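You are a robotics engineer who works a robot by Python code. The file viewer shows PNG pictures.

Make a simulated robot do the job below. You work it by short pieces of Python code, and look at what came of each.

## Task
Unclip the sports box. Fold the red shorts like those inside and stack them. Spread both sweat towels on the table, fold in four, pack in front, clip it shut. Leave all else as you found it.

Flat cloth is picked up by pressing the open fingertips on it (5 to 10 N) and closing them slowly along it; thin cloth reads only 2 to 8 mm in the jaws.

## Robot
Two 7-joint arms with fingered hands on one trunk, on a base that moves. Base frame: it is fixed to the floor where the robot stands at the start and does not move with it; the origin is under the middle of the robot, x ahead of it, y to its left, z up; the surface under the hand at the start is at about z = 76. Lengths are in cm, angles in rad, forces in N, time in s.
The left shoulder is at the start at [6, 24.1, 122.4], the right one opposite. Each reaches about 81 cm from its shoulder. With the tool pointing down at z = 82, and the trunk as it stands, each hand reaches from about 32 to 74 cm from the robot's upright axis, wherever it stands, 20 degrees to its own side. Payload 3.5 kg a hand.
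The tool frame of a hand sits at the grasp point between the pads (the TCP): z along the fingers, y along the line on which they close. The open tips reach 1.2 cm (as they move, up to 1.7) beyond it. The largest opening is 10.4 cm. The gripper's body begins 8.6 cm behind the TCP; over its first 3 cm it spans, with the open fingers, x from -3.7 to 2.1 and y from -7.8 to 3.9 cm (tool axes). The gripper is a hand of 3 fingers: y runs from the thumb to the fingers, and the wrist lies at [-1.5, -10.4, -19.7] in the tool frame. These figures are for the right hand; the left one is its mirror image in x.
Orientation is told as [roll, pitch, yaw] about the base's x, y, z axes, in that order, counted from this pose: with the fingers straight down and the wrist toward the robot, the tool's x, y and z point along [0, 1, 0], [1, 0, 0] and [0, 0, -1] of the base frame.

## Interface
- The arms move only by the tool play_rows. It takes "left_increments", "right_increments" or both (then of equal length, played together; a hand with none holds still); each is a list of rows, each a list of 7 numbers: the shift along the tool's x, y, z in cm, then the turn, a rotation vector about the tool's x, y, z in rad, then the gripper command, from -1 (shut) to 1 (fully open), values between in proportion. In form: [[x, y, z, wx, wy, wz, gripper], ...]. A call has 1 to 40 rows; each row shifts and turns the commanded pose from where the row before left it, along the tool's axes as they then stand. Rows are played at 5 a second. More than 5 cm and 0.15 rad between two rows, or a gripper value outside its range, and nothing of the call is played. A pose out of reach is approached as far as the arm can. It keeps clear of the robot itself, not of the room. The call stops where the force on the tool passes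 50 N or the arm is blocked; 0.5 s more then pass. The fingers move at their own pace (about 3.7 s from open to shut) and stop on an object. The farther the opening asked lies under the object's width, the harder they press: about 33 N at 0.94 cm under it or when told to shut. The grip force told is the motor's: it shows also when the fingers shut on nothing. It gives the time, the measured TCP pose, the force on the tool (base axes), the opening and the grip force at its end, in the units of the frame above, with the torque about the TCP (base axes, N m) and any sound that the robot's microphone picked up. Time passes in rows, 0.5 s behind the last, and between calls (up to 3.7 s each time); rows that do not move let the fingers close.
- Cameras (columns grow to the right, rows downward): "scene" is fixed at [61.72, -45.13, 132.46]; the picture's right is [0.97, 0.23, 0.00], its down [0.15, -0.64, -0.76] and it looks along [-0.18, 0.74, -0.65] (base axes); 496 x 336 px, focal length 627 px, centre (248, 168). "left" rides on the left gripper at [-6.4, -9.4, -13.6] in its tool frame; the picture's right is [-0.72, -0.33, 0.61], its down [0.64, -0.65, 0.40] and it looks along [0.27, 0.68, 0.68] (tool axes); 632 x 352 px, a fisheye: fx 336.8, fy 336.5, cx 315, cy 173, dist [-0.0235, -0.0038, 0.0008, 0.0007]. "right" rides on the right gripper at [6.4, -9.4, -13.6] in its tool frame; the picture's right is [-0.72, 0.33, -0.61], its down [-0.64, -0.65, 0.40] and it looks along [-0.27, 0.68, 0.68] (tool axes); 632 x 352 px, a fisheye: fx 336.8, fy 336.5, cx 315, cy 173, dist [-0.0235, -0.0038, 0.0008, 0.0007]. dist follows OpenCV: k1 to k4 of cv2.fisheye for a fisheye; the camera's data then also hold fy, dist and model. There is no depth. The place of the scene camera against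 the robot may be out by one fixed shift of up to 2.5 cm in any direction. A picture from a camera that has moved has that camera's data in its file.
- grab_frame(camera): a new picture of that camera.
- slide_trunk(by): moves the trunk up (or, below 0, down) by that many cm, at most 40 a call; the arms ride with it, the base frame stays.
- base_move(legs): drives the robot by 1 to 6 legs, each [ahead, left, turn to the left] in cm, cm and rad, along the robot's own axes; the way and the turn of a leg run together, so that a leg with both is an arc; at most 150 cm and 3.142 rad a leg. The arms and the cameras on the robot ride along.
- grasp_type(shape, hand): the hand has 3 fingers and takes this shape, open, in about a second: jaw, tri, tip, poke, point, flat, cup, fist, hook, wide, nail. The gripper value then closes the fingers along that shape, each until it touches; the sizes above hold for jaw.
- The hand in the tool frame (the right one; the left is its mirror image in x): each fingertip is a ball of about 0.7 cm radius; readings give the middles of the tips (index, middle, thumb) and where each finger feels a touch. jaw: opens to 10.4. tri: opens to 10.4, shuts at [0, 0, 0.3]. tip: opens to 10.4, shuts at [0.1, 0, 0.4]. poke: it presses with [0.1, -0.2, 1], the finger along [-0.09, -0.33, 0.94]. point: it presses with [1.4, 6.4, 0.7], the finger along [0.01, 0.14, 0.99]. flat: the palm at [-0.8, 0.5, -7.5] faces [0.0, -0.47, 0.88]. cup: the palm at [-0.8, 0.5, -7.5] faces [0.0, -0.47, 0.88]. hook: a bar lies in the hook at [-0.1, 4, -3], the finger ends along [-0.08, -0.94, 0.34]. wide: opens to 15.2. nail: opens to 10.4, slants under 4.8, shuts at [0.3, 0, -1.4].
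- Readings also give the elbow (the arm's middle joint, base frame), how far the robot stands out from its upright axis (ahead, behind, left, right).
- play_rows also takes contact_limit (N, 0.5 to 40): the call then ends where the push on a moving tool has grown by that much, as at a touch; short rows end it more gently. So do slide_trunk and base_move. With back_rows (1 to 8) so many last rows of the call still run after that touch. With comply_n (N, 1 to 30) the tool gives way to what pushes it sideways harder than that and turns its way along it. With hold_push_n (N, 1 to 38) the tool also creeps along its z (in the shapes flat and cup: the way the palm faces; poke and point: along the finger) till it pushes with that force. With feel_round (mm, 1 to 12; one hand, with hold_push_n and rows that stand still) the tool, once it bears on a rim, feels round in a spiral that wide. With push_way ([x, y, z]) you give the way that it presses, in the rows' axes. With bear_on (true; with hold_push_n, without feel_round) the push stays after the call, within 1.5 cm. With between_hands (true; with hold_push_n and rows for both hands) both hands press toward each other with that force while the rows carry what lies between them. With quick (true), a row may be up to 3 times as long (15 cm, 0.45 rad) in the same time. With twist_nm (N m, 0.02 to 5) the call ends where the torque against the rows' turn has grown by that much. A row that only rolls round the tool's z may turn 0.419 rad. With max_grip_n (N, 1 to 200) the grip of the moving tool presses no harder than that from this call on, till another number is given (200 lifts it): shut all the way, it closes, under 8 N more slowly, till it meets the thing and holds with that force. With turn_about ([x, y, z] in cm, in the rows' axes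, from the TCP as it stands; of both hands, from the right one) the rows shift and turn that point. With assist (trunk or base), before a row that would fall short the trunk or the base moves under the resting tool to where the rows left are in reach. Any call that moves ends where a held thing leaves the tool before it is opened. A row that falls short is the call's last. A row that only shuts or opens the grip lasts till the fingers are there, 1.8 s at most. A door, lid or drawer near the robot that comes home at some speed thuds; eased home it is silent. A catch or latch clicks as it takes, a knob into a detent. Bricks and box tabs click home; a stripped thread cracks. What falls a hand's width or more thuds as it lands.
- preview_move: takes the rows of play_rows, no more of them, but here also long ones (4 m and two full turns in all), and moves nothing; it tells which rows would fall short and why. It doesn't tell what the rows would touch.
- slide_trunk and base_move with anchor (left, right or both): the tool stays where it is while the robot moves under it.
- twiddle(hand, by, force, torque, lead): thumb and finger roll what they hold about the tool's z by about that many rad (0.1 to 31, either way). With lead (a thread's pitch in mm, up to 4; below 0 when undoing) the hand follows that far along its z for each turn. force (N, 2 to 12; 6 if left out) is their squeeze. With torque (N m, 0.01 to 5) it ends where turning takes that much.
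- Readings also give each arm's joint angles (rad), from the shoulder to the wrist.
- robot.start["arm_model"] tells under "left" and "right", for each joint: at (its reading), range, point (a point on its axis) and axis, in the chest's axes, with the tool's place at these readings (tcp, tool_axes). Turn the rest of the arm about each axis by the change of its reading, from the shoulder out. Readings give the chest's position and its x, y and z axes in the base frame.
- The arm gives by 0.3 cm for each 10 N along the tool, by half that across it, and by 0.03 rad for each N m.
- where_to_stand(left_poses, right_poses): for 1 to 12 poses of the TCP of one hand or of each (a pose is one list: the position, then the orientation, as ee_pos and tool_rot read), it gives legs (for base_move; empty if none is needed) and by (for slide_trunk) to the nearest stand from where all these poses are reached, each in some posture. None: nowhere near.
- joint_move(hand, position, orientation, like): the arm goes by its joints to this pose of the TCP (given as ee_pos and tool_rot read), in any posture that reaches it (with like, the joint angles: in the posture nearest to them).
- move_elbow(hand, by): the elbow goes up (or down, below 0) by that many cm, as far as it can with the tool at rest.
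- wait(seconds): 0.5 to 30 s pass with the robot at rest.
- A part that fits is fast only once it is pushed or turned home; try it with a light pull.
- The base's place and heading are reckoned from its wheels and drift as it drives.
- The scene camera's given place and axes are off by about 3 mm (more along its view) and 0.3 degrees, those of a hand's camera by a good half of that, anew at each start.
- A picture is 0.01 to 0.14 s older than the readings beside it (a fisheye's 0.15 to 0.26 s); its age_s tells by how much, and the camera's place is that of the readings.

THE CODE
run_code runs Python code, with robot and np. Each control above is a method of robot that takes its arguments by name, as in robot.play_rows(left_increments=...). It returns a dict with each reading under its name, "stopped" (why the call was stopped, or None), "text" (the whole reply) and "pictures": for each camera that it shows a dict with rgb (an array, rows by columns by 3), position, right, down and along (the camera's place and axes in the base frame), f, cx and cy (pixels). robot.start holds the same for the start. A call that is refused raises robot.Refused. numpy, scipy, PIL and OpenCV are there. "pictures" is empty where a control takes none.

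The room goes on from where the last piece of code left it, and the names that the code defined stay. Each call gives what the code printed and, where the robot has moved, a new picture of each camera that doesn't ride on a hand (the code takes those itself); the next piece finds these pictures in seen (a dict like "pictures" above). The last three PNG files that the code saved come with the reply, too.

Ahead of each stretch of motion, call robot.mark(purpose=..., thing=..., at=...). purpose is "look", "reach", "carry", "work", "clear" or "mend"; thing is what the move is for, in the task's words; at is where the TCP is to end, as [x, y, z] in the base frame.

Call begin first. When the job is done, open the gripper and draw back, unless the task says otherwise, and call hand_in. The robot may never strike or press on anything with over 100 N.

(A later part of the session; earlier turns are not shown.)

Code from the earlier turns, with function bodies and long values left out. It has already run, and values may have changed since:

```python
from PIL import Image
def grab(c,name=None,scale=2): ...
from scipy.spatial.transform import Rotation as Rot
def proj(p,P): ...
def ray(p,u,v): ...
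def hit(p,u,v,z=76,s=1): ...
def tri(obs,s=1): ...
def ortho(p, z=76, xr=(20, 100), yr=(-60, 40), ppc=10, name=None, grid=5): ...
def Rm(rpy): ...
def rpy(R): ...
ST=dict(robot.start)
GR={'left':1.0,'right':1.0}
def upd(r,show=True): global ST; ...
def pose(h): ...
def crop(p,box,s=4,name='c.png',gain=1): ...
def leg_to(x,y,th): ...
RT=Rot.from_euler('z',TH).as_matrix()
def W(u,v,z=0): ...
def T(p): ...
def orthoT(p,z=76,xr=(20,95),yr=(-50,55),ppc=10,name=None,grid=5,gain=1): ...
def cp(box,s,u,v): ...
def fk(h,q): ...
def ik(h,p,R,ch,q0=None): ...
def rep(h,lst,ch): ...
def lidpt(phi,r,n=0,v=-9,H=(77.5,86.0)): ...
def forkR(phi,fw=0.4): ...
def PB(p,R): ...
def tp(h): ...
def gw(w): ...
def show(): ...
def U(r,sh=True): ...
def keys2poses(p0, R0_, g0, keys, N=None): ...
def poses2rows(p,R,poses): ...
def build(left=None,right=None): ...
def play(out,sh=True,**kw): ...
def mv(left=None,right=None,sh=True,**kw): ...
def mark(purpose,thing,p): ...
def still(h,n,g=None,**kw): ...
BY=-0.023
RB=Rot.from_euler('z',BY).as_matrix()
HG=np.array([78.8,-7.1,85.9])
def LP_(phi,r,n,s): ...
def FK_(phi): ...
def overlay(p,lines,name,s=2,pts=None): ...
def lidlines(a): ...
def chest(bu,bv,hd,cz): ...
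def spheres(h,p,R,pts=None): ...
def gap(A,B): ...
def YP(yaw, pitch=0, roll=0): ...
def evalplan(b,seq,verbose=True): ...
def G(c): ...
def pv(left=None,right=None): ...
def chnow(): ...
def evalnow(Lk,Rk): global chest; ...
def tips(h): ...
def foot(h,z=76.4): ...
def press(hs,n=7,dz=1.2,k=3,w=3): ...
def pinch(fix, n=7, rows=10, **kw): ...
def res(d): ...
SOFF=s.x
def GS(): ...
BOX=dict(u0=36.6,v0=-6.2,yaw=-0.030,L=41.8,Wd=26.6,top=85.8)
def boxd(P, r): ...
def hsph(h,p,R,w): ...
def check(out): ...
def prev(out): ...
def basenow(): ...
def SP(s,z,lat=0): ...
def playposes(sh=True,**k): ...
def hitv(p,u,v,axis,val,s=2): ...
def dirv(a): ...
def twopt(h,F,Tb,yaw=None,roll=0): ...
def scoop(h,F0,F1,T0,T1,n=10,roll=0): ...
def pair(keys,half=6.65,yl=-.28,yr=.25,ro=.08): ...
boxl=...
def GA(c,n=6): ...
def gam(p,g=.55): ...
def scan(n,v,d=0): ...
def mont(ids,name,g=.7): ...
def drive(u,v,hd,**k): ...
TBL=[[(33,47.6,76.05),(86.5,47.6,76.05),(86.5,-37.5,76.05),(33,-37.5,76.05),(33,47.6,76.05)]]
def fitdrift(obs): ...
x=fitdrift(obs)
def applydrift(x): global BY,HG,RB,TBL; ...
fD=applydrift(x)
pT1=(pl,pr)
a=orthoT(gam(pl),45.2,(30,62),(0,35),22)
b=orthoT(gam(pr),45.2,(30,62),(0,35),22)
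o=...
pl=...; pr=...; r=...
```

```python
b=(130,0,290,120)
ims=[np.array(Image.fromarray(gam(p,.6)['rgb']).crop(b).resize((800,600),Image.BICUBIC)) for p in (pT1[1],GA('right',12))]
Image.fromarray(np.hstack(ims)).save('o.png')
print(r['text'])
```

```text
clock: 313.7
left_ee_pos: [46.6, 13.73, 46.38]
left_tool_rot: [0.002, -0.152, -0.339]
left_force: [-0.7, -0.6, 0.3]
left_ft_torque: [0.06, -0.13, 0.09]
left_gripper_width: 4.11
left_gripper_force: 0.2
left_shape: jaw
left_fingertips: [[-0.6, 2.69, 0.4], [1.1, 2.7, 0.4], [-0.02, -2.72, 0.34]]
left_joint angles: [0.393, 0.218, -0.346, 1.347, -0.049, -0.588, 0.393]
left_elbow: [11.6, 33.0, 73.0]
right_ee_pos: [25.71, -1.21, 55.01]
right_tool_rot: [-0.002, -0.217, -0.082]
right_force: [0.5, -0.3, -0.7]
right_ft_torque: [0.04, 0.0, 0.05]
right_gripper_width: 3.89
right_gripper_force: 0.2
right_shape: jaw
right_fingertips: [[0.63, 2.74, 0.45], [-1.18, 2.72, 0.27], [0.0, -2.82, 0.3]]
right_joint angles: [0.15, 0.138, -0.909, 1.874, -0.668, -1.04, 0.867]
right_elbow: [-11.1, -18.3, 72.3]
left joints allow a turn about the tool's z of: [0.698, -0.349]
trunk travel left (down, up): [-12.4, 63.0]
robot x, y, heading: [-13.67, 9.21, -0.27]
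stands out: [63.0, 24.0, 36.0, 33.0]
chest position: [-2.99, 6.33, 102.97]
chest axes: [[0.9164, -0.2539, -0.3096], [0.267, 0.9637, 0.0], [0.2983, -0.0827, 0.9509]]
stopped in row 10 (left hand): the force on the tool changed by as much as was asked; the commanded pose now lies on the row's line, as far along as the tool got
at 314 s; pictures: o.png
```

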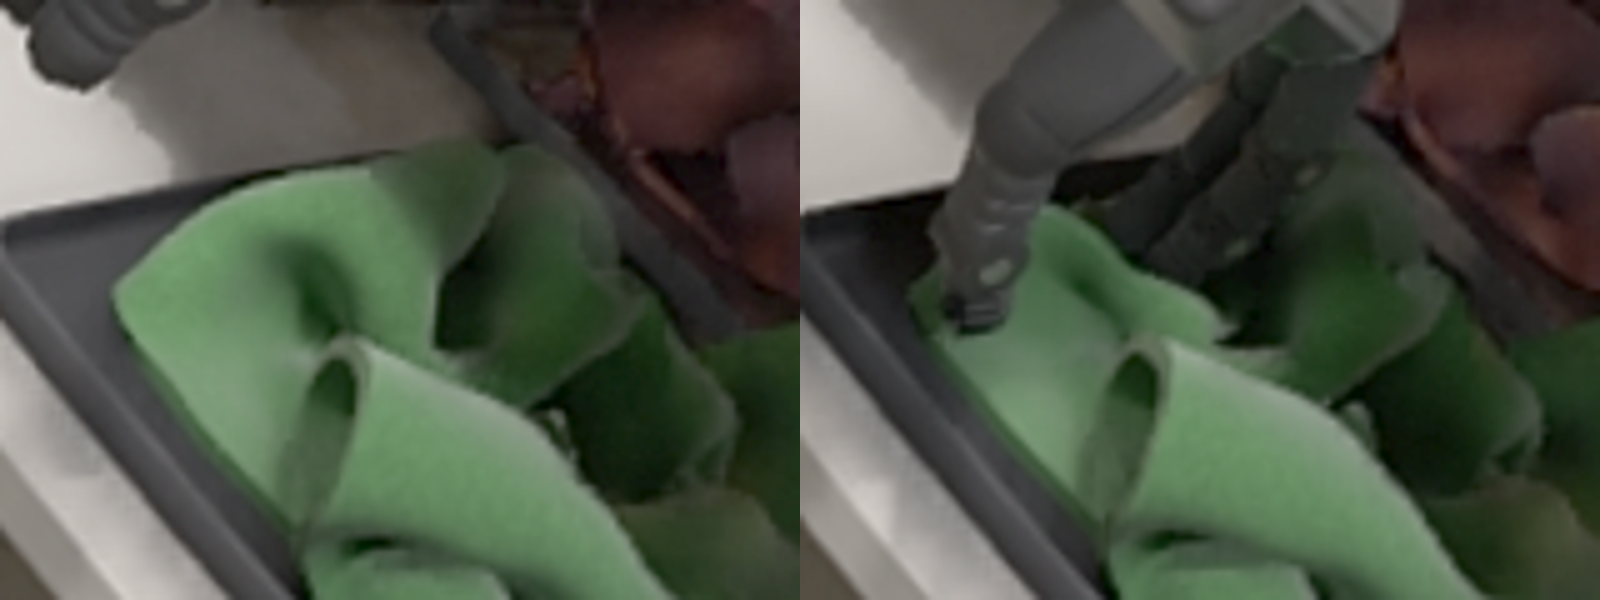

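```python
pl=GA('left');pr=GA('right')
A,B=pT1
def t3(nm,*o):
    X,e=tri(list(o));print(nm,T(X).round(1),e)
h2=lambda u,v:((u+.5)/2-.5,(v+.5)/2-.5)
t3('ridge top right',(A,*cp((290,40),5,728,177)),(B,*cp((115,20),5,835,755)),(pl,*h2(1147,34)))
t3('corner',(A,*cp((290,40),5,815,268)),(B,*cp((115,20),5,730,825)),(pl,*h2(1220,115)))
t3('white corner',(A,*h2(925,163)),(B,*h2(553,403)),(pl,*h2(1226,80)))
for z in (45,45.5,46):
    print(z,[T(hit(pl,*q,z,2)).round(1)[:2] for q in [(1000,485),(1180,270)]],[T(hit(B,*cp((115,20),5,*q),z)).round(1)[:2] for q in [(400,545),(690,860)]],[T(hit(A,*cp((290,40),5,*q),z)).round(1)[:2] for q in [(440,830),(800,370)]])
crop(gam(pl,.7),(430,0,632,200),5,'c1.png')
```

```text
ridge top right [38.8  8.9 47.3] [0.11, 0.07, 0.12]
corner [36.6  9.3 46. ] [0.14, 0.03, 0.12]
white corner [37.7  7.1 45. ] [0.1, 0.05, 0.06]
45 [array([35.1, 19.7]), array([35.5, 13.2])] [array([35.9, 17.7]), array([36.2,  9.4])] [array([34.8, 22.5]), array([35.8, 11.2])]
45.5 [array([34.9, 19.7]), array([35.3, 13.5])] [array([35.4, 17.5]), array([35.6,  9.4])] [array([34.3, 22.5]), array([35.3, 11.4])]
46 [array([34.7, 19.7]), array([35. , 13.7])] [array([34.8, 17.3]), array([35. ,  9.4])] [array([33.7, 22.5]), array([34.7, 11.7])]
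at 314 s; pictures: c1.png
```

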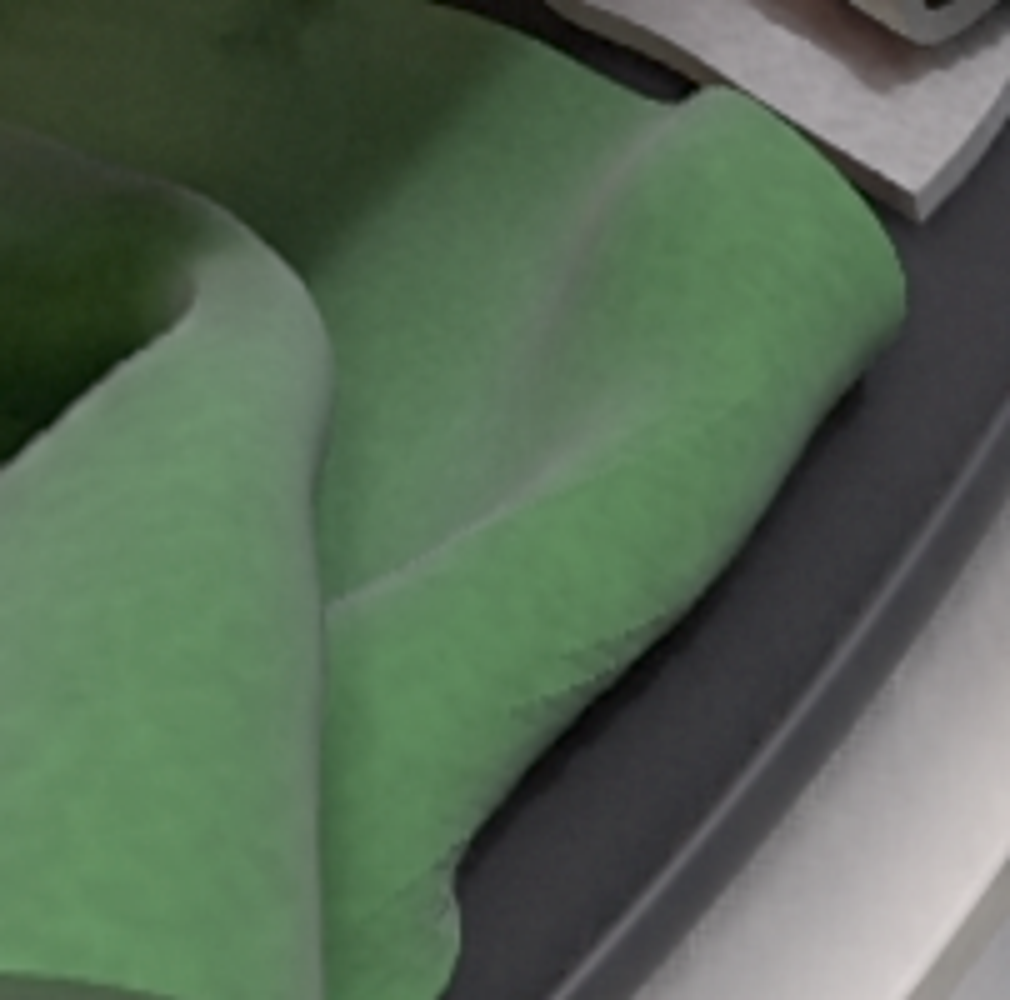

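```python
mark('reach','sweat towels',(38.7,11.3,46.4))
F0=np.array([41.9,11.8,46.1]);T0=np.array([35.7,10.7,46.45])
p0,R0_,w0=twopt('right',F0,T0)
print(p0,rpy(R0_),w0)
o=build(right=[(4,(33,10,53.5),[0,-.12,.2],gw(w0)),(7,p0+[-.2,0,4],R0_,gw(w0)),(10,p0+[0,0,.3],R0_,gw(w0))])
if prev(o):
    play(o)
    pl=GA('left');pr=GA('right')
    Image.fromarray(np.vstack([gam(pl,.6)['rgb'],gam(pr,.6)['rgb']])).resize((1264,1408),Image.LANCZOS).save('o.png');print(tips('right').round(1),T(ST['right_elbow']))
```

```text
[38.81748625 11.2531024  46.59450682] [-1.38777878e-17  5.55264349e-02  1.75592162e-01] 4.906544220093913
CHECK right box 11.2 (row 6 part 13) table -10.2 (row 6 part 13);  hands 0.9 (row 9)
PREVIEW 10 every row is in reach
t 316.4 stopped: None
  left [40.8  26.19 46.3 ] [ 0.   -0.15 -0.06] F [-0.3 -0.7  1.4] w 3.22 gf 0.7
  right [38.84 11.23 46.93] [-0.    0.06  0.18] F [-0.3 -0.4 -0.1] w 4.77 gf 0.1
  | right joints allow a turn about the tool's z of: [0.349, -0.698]
[[41.8 12.4 46.3]
 [42.1 10.7 46.3]
 [35.6 10.7 46.8]] [ 13.90253216 -12.29713786  77.7       ]
at 316 s; pictures: scene, o.png
```

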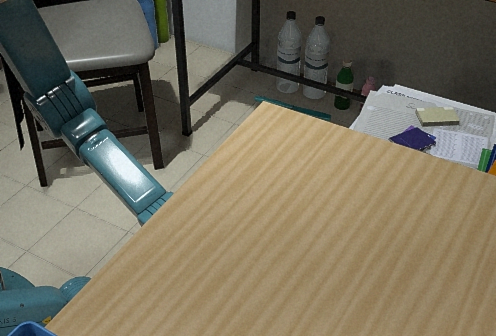

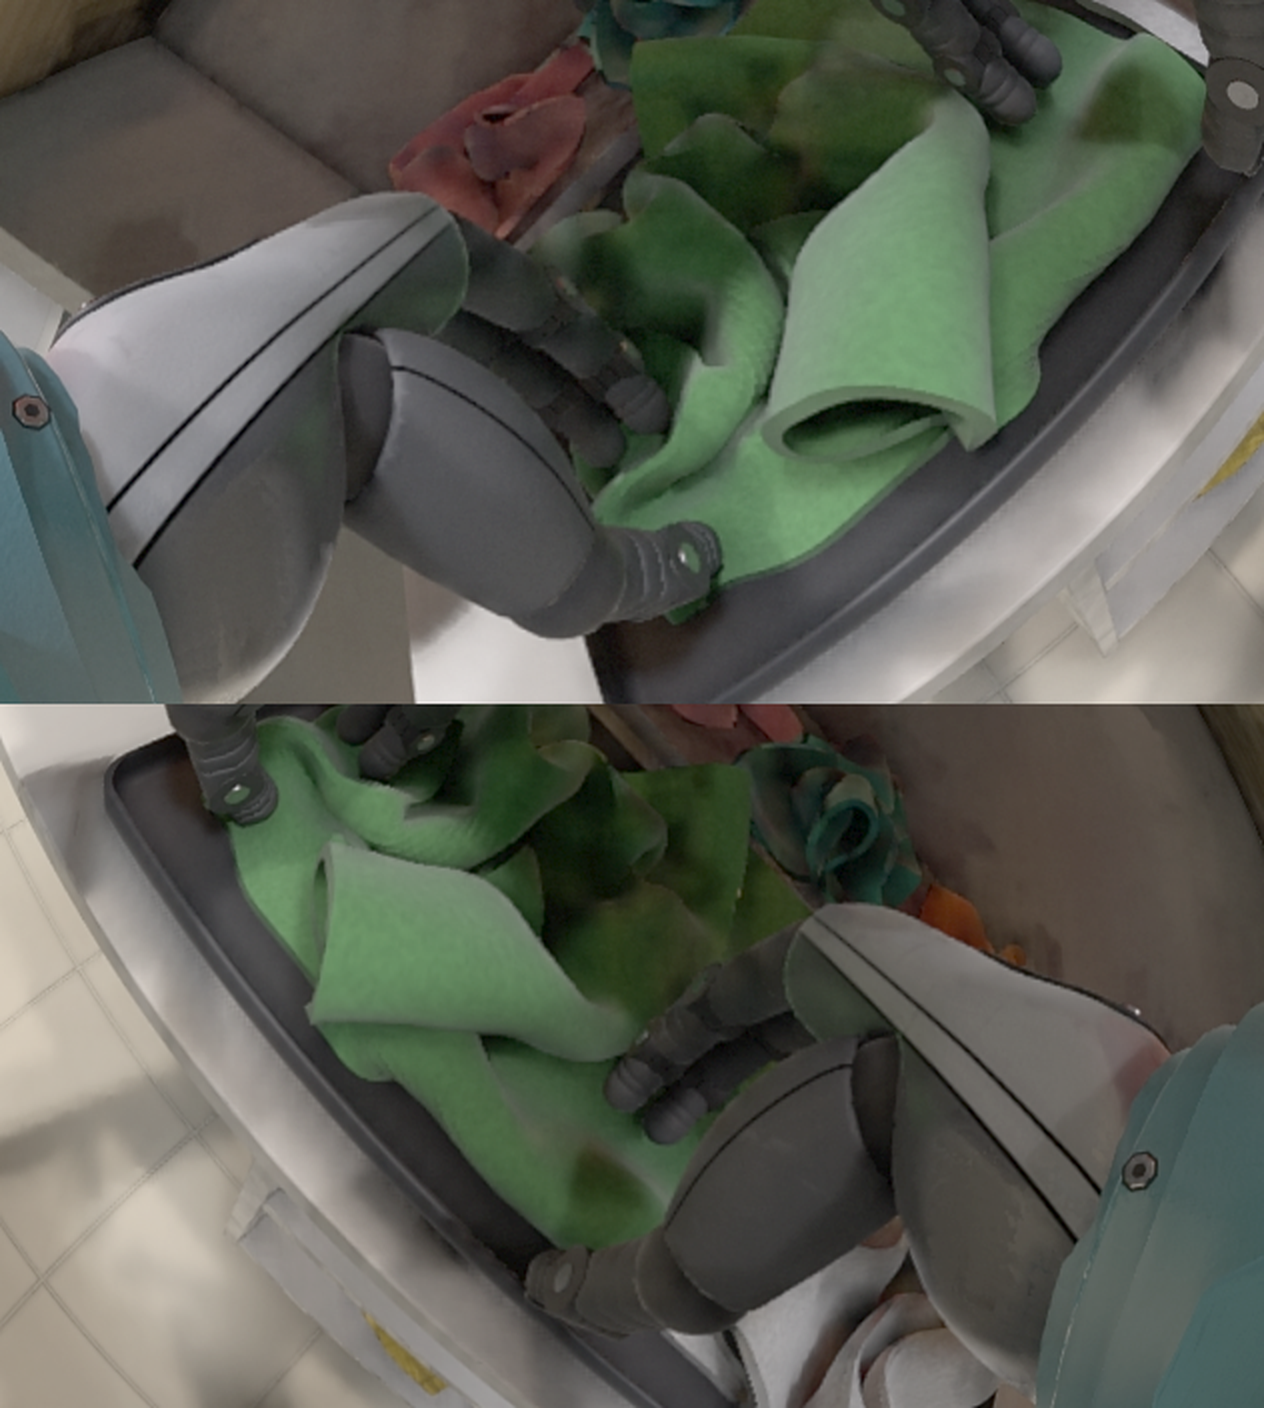

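```python
def tabled(P,r):
    Q=P-np.array([0,0,0]);lo=np.array([TBL[0][0][0]-.3,TBL[0][2][1],73.3]);hi=np.array([TBL[0][1][0],TBL[0][0][1],76.05])
    return np.linalg.norm(np.maximum(np.maximum(lo-Q,Q-hi),0),axis=1)-r
def check(out):
    P={};N=len(next(iter(out.values())))
    for h in ('left','right'):
        p,R=tp(h);w=(GR[h]+1)*5.2;P[h]=[]
        for row in out.get(h,[[0,0,0,0,0,0,GR[h]]]*N):
            p=p+R@np.array(row[:3]);R=R@Rot.from_rotvec(row[3:6]).as_matrix();w+=np.clip((row[6]+1)*5.2-w,-.56,.56);P[h].append(hsph(h,p,R,w))
    s='';m=9
    for h in out:
        d=np.array([boxd(*x) for x in P[h]]);i,j=np.unravel_index(d.argmin(),d.shape)
        tb=np.array([tabled(*x)[3:] for x in P[h]]);k,l=np.unravel_index(tb.argmin(),tb.shape)
        s+='%s box %.1f (row %d part %d) table %.1f (row %d part %d); '%(h,d.min(),i,j,tb.min(),k,l+3);m=min(m,d.min(),tb.min())
    g=[(np.linalg.norm(a[0][:,None]-b[0][None],axis=2)-a[1][:,None]-b[1][None]).min() for a,b in zip(P['left'],P['right'])]
    print('CHECK',s,'hands %.1f (row %d)'%(min(g),int(np.argmin(g))));return min(m,min(g))
def prev(out,tol=0.):
    m=check(out)
    r=robot.preview_move(**{h+'_increments':v[:40] for h,v in out.items()});t='\n'.join(l for l in r['text'].split('\n') if 'fingertips' not in l);print('PREVIEW',len(next(iter(out.values()))),t);return t.startswith('every row is in reach') and m>=tol
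mark('work','sweat towels',(38.8,11.3,45.9))
ps_=[]
for F,Tb in [((41.9,11.8,46.0),(36.0,10.75,46.3)),((41.7,11.8,45.9),(36.3,10.8,45.95)),((41.5,11.75,45.8),(36.6,10.85,45.7))]:
    p,R,w=twopt('right',F,Tb);ps_.append((p,R,gw(w)))
playposes(right=ps_,sh=False)
GR['left']=gw(3.3)
pinch({'left':0,'right':0},n=5,rows=9,max_grip_n=20)
pl=GA('left');pr=GA('right')
Image.fromarray(np.vstack([gam(pl,.6)['rgb'],gam(pr,.6)['rgb']])).resize((1264,1408),Image.LANCZOS).save('o.png')
```

```text
CHECK right box 12.8 (row 0 part 13) table 2.5 (row 0 part 13);  hands 0.4 (row 2)
  | right joints allow a turn about the tool's z of: [0.349, -0.698]
t 322.9 stopped: None
  left [40.99 26.23 45.94] [ 0.   -0.16 -0.05] F [-0.7 -0.7  5.1] w 0.85 gf 20.3
  right [39.09 11.44 45.74] [ 0.   -0.02  0.18] F [1.  0.2 5.8] w 1.15 gf 19.7
  | left_mean force: [-0.1, -0.25, 4.18]
  | right_mean force: [0.75, -0.11, 4.55]
  | left joints allow a turn about the tool's z of: [0.524, -0.349]
  | right joints allow a turn about the tool's z of: [0.349, -0.698]
at 323 s; pictures: scene, o.png
```

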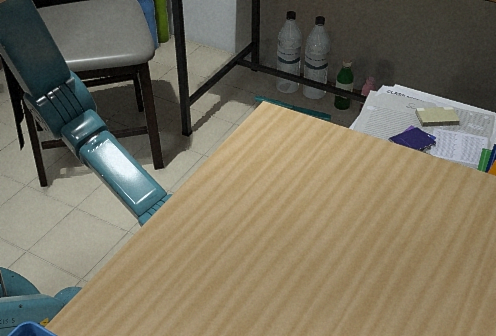

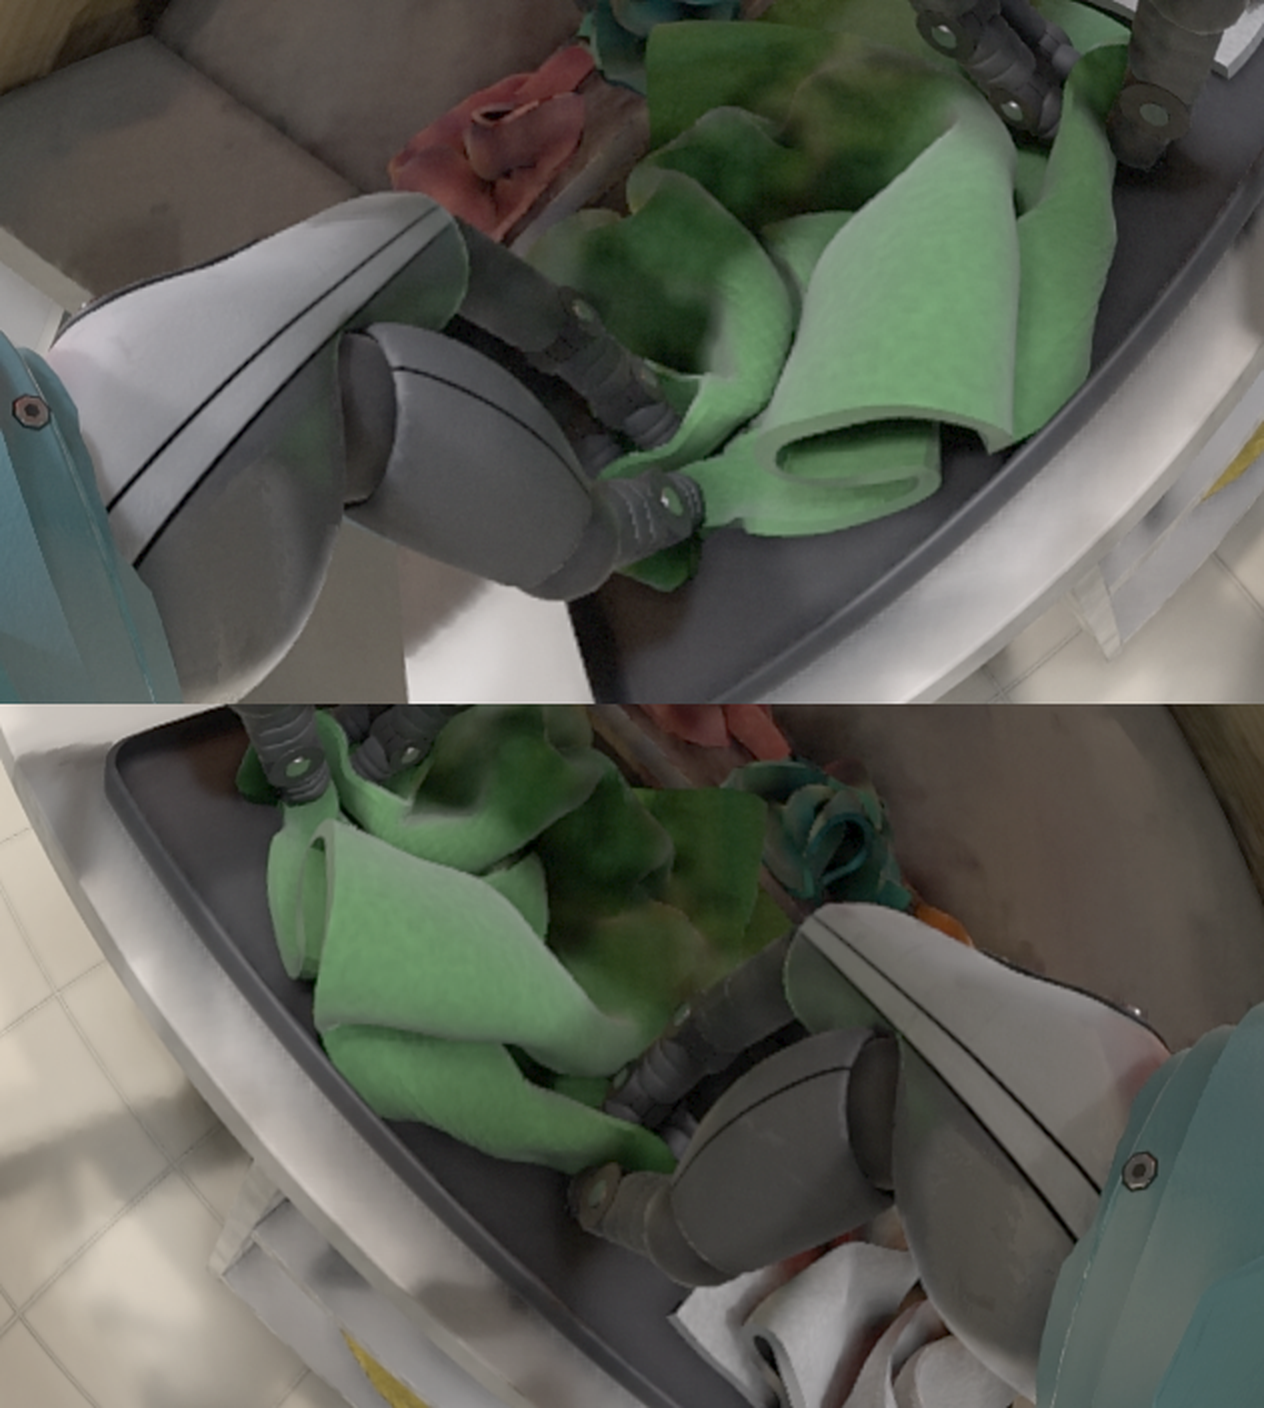

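```python
mark('carry','sweat towels',(24,30,74))
o=build(left=[(3,(38.5,26.8,50.5),[0,-.3,-.1],-1),(7,(31.5,28.5,57.5),[0,-.45,-.15],-1),(11,(26,30,66),[0,-.45,-.15],-1),(15,(24,30.5,76),[0,-.45,-.15],-1)],
        right=[(3,(37.5,11.3,50.5),[0,-.25,.18],-1),(7,(31.5,10.3,57.5),[0,-.45,.18],-1),(11,(26,9,66),[0,-.45,.18],-1),(15,(24,8.5,76),[0,-.45,.18],-1)])
if prev(o):
    play(o)
    pl=GA('left');pr=GA('right')
    Image.fromarray(np.vstack([gam(pl,.6)['rgb'],gam(pr,.6)['rgb']])).resize((1264,1408),Image.LANCZOS).save('o.png');ps=grab('scene')
```

```text
CHECK left box 30.2 (row 0 part 14) table 5.4 (row 7 part 9); right box 14.6 (row 0 part 13) table 5.0 (row 0 part 13);  hands 0.9 (row 0)
PREVIEW 15 left hand would fall short: row 13, 14, 15 (row 13: joint 4 at its end (1 is at the shoulder); short by 1.9 cm and 0.0 rad; the last pose is in reach with the trunk moved by 10.0 cm; with assist the robot looks for a place from which the rows are in reach)
right hand would fall short: row 12, 13, 14, 15 (row 12: the arm would meet the robot's body; short by 2.3 cm and 0.0 rad; the last pose is in reach with the trunk moved by 10.0 cm; with assist the robot looks for a place from which the rows are in reach)
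at 323 s; pictures: scene
```

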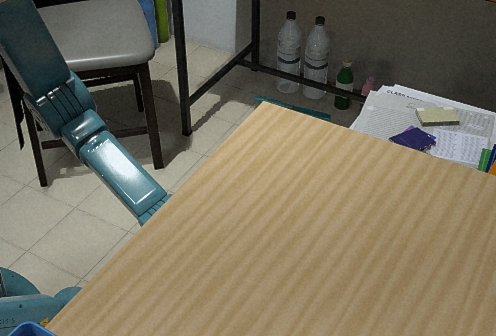

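```python
o=build(left=[(3,(38.5,26.8,50.5),[0,-.3,-.1],-1),(7,(31.5,28.5,57.5),[0,-.45,-.15],-1),(11,(26,30.5,65),[0,-.45,-.15],-1)],
        right=[(3,(37.5,11.3,50.5),[0,-.25,.18],-1),(7,(31.5,10.3,57.5),[0,-.45,.18],-1),(11,(26,8.5,65),[0,-.45,.18],-1)])
if prev(o):
    play(o)
    pl=GA('left');pr=GA('right')
    Image.fromarray(np.vstack([gam(pl,.6)['rgb'],gam(pr,.6)['rgb']])).resize((1264,1408),Image.LANCZOS).save('o.png');ps=grab('scene')
```

```text
CHECK left box 30.2 (row 0 part 14) table 5.4 (row 7 part 9); right box 14.6 (row 0 part 13) table 5.0 (row 0 part 13);  hands 0.9 (row 0)
PREVIEW 11 every row is in reach
t 326.2 stopped: None
  left [25.94 30.49 64.72] [-0.   -0.45 -0.14] F [-0.5 -1.  -0.5] w 0.81 gf 20.0
  right [25.96  8.62 64.78] [-0.01 -0.44  0.18] F [ 1.3  0.2 -1.2] w 0.81 gf 20.0
  | left joints allow a turn about the tool's z of: [0.873, -0.524]
  | right joints allow a turn about the tool's z of: [0.873, -2.269]
at 332 s; pictures: scene, o.png, scene.png
```

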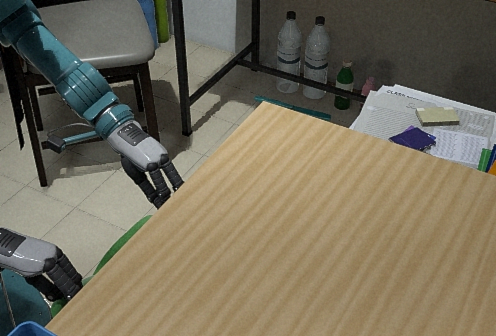

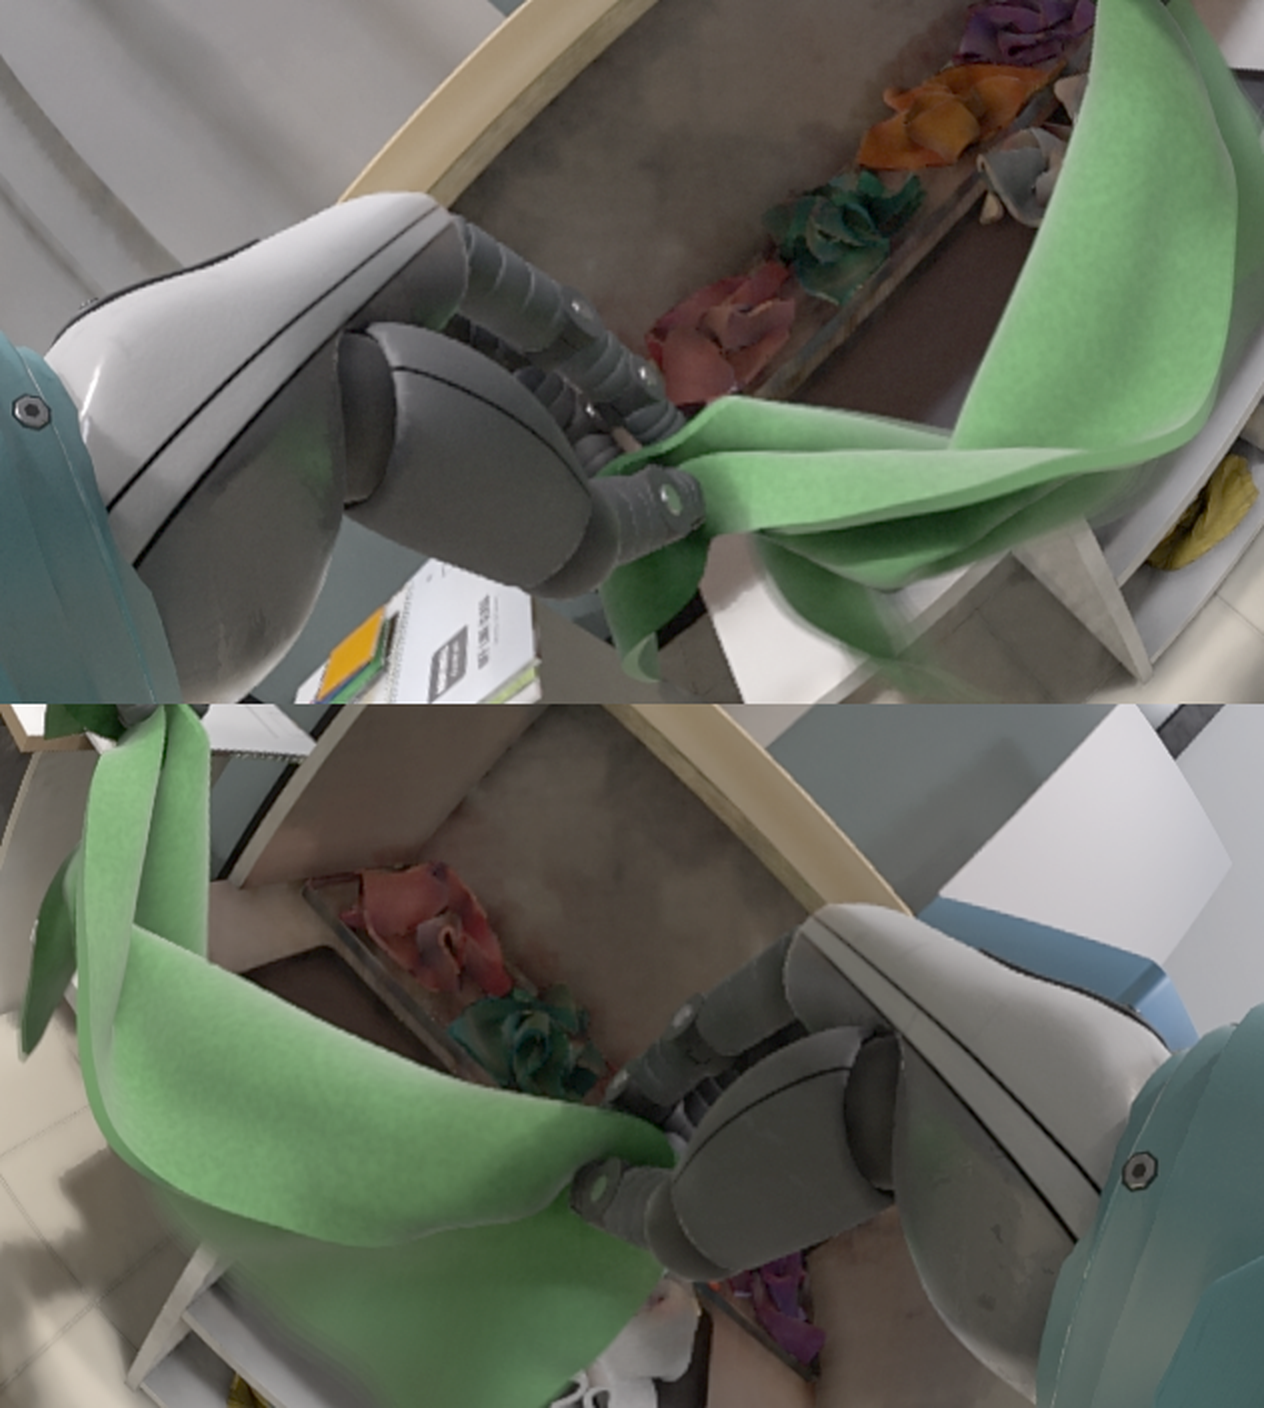

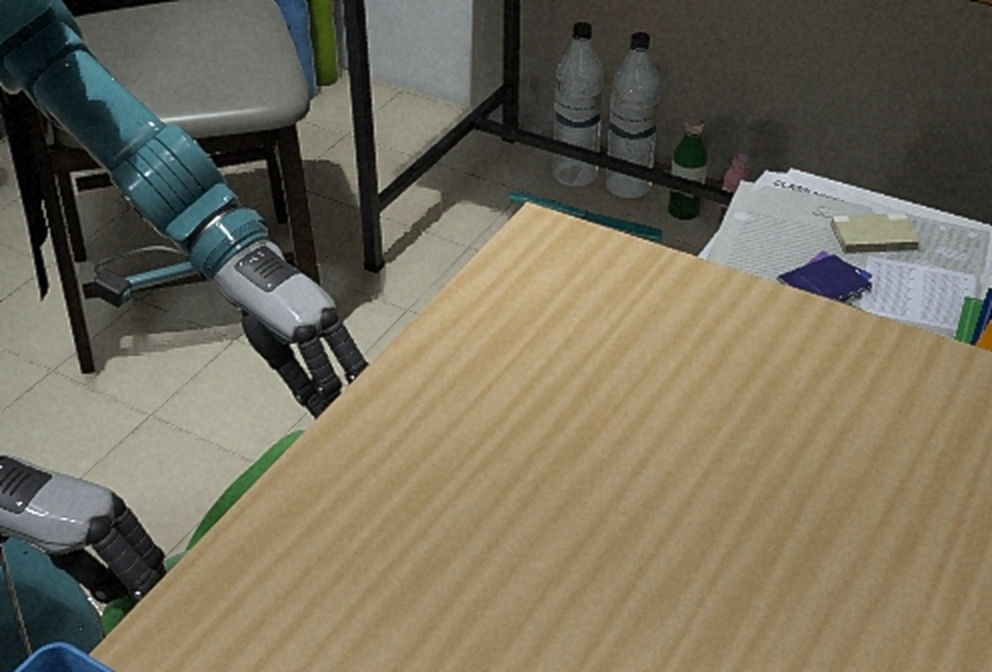

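```python
mark('carry','sweat towels',(34,34,112))
U(robot.slide_trunk(by=23))
o=build(left=[(4,(28,32.5,98),[0,-.45,-.15],-1),(9,(34,34,112),[0,-.4,-.15],-1)],
        right=[(4,(28,7.5,98),[0,-.45,.18],-1),(9,(34,6.5,112),[0,-.4,.18],-1)])
if prev(o):
    play(o)
    pl=grab('left');pr=grab('right');ps=grab('scene')
```

```text
t 334.9 stopped: None
  left [25.97 30.54 87.55] [-0.   -0.44 -0.14] F [-0.1 -0.7  0.2] w 0.81 gf 20.1
  right [25.94  8.57 87.72] [-0.01 -0.44  0.18] F [ 1.2 -0.4 -1.4] w 0.81 gf 20.1
CHECK left box 36.3 (row 0 part 0) table 17.6 (row 0 part 4); right box 15.6 (row 0 part 1) table 17.7 (row 0 part 4);  hands 10.6 (row 0)
PREVIEW 9 every row is in reach
t 338.4 stopped: None
  left [ 33.85  33.9  112.18] [ 0.   -0.41 -0.15] F [-0.1 -0.7  0.4] w 0.81 gf 20.3
  right [ 34.01   6.37 112.07] [ 0.01 -0.4   0.18] F [ 0.6  0.3 -1.4] w 0.67 gf 20.1
  | left joints allow a turn about the tool's z of: [3.84, -0.873]
  | right joints allow a turn about the tool's z of: [0.698, -4.189]
at 340 s; pictures: scene, left.png, right.png, scene.png
```

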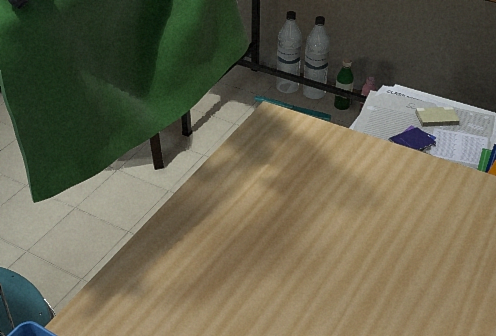

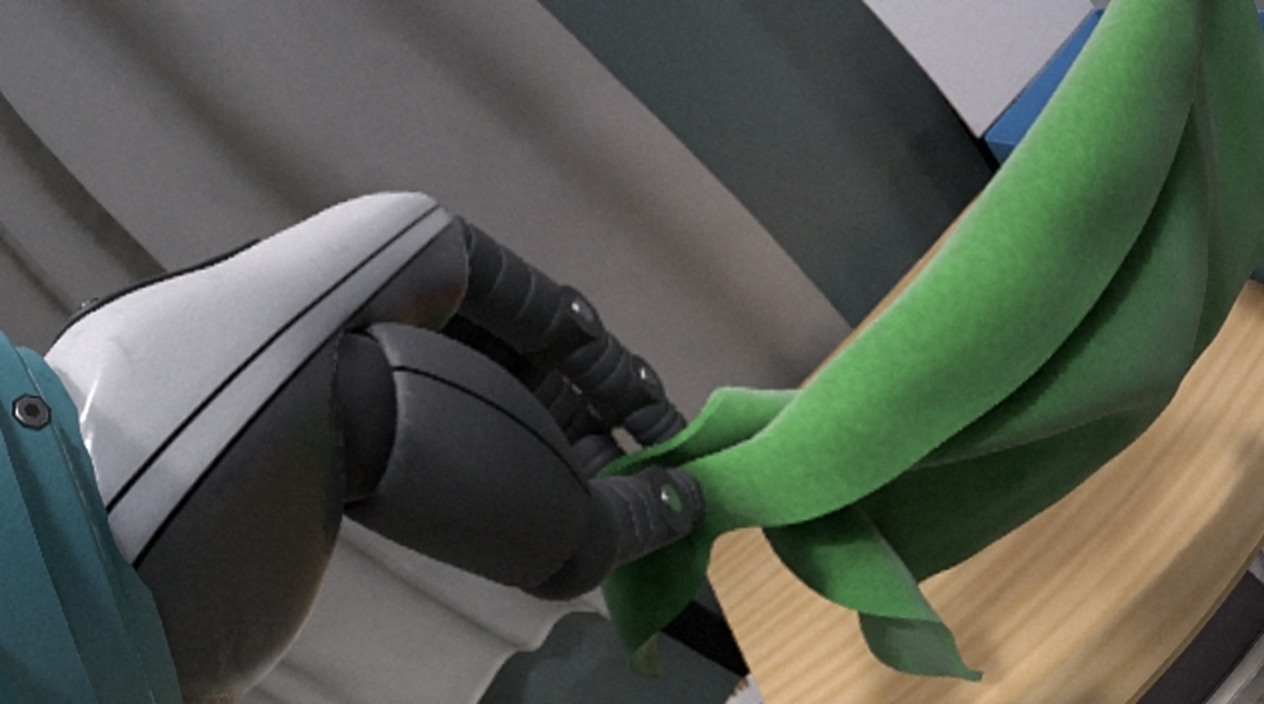

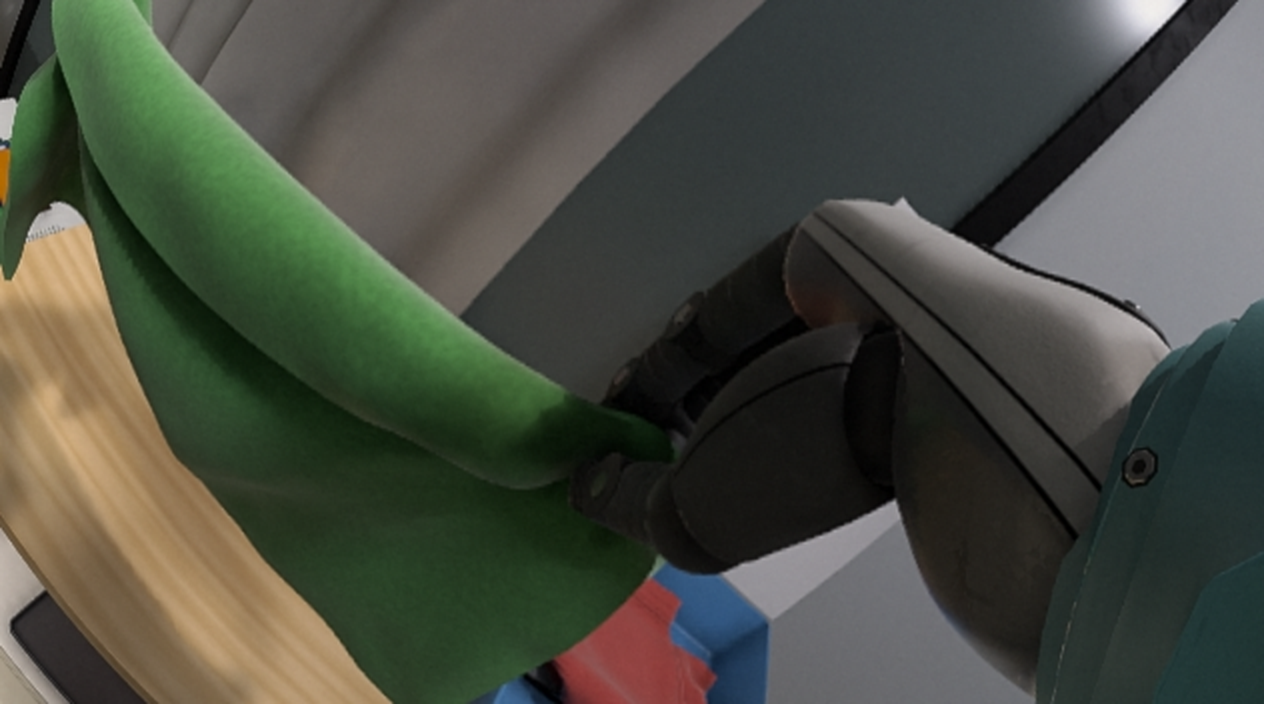

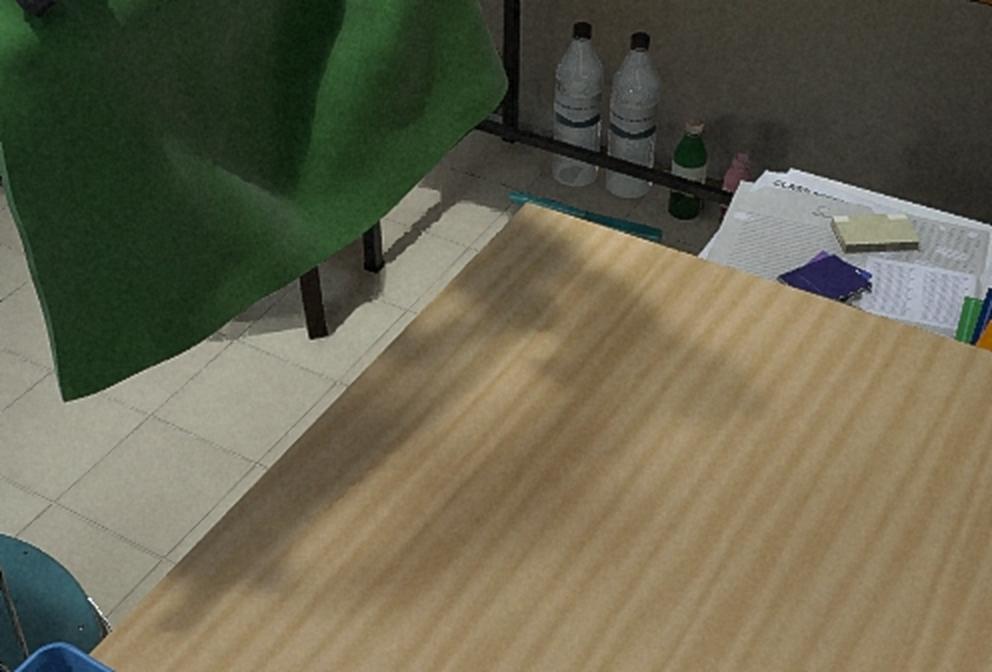

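```python
DR=[x.copy()]
def GS(n=1):
    p=dict(GA('scene',n) if n>1 else G('scene'));p['position']=p['position']+SOFF
    for d in DR:
        Rz=Rot.from_euler('z',d[2]).as_matrix();c=np.array([55,5,0]);p['position']=RT@(Rz@(RT.T@p['position']-c)+c+[d[0],d[1],0])
        for k in ('right','down','along'): p[k]=Rz@p[k]
    return p
pl=G('left');pr=G('right');ps=GS()
Image.fromarray(np.vstack([gam(pl,.6)['rgb'],gam(pr,.6)['rgb']])).resize((1264,1408),Image.LANCZOS).save('o.png')
overlay(gam(ps,.6),TBL+[boxl()],'scene.png',pts=list(tips('right'))+list(tips('left')))
for uu in (32,34,36): print(uu,hitv(ps,65,400,0,uu),hitv(ps,508,88,0,uu),hitv(ps,380,222,0,uu))
t3('left corner',(pl,*h2(980,680)),(pr,*h2(6,278)))
t3('bottom bend',(pl,*h2(1180,385)),(pr,*h2(172,455)))
```

```text
32 [32.   4.7 89.5] [32.  49.4 85.4] [32.  32.1 83.6]
34 [34.   3.3 91.6] [34.  45.9 87.6] [34.  29.4 85.9]
36 [36.   1.9 93.6] [36.  42.4 89.9] [36.  26.7 88.3]
left corner [34.2 32.1 93.3] [0.86, 0.86]
bottom bend [34.2 17.6 97.4] [0.57, 0.57]
at 342 s; pictures: o.png, scene.png
```

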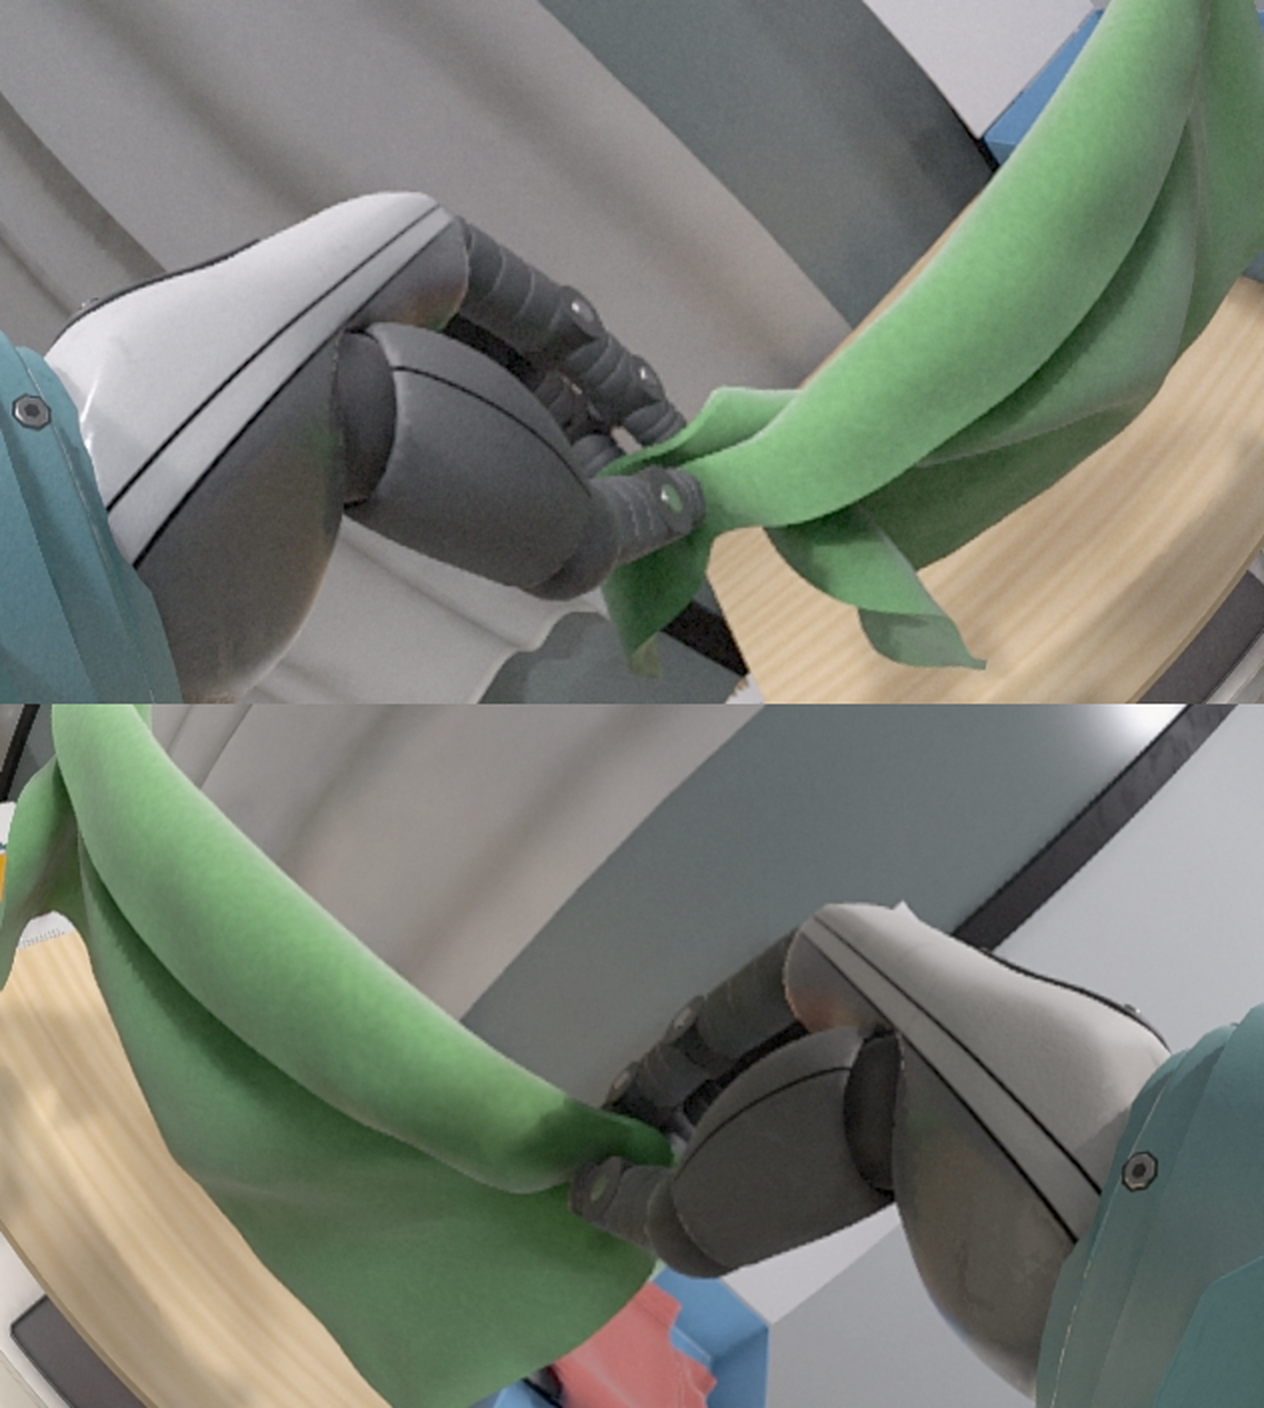

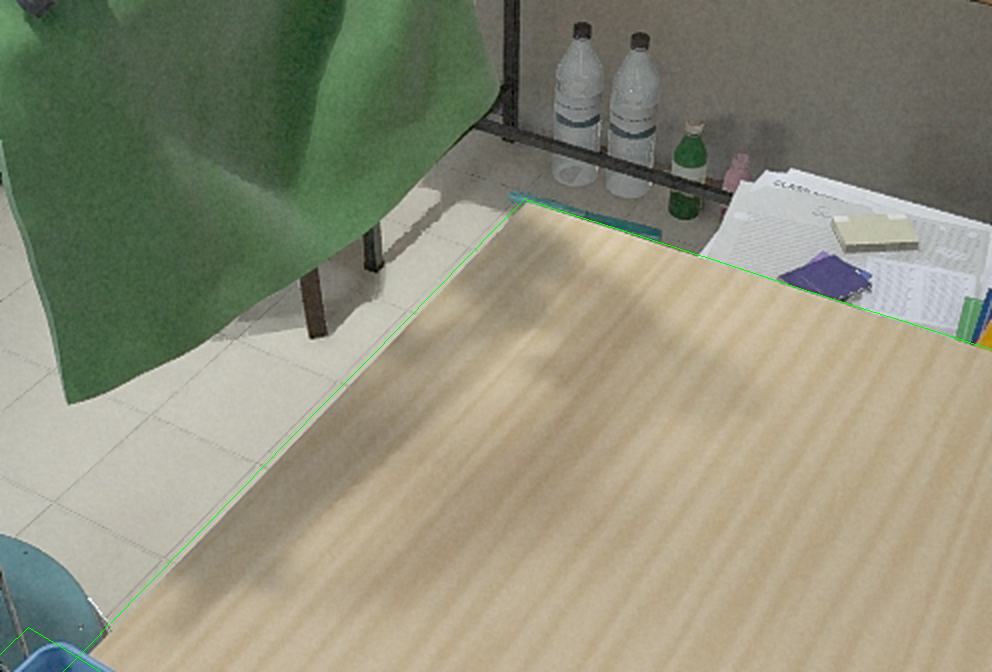

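```python
a=tp('left')[0];b=tp('right')[0]
overlay(gam(pl,.6),[[a,b]],'left.png',pts=[a+(b-a)*t+[0,0,-dz] for t in (.25,.5,.75) for dz in (3,6)]);overlay(gam(pr,.6),[[a,b]],'right.png',pts=[a+(b-a)*t+[0,0,-dz] for t in (.25,.5,.75) for dz in (3,6)])
# top silhouettes: planes from each camera
def curve(p,pts): return [T(ray(p,*h2(*q))) for q in pts],T(p['position'])
dl,cl=curve(pl,[(800,392),(850,335),(930,255),(1000,175),(1060,85),(1105,5)]);dr,cr=curve(pr,[(150,30),(200,85),(280,170),(370,250),(460,320),(560,385)])
from scipy.interpolate import interp1d
def cross(dl,cl,dr,cr):
    fr=interp1d(np.arange(len(dr)),np.array(dr),axis=0);ts=np.linspace(0,len(dr)-1,200)
    for d in dl:
        best=None
        for t in ts:
            e=fr(t);M=np.array([d,-e]).T;s=np.linalg.lstsq(M,cr-cl,rcond=None)[0];err=np.linalg.norm(cl+s[0]*d-cr-s[1]*e)
            if best is None or err<best[0]: best=(err,cl+s[0]*d)
        print(best[1].round(1),round(best[0],2))
cross(dl,cl,dr,cr)
```

```text
[ 36.6  29.6 109.1] 0.23
[ 34.7  27.4 110.5] 0.08
[ 32.4  24.9 111.9] 0.14
[ 30.7  23.  113.1] 0.1
[ 32.   19.  112.7] 0.0
[ 33.5  14.2 112.3] 0.0
at 342 s; pictures: left.png, right.png
```

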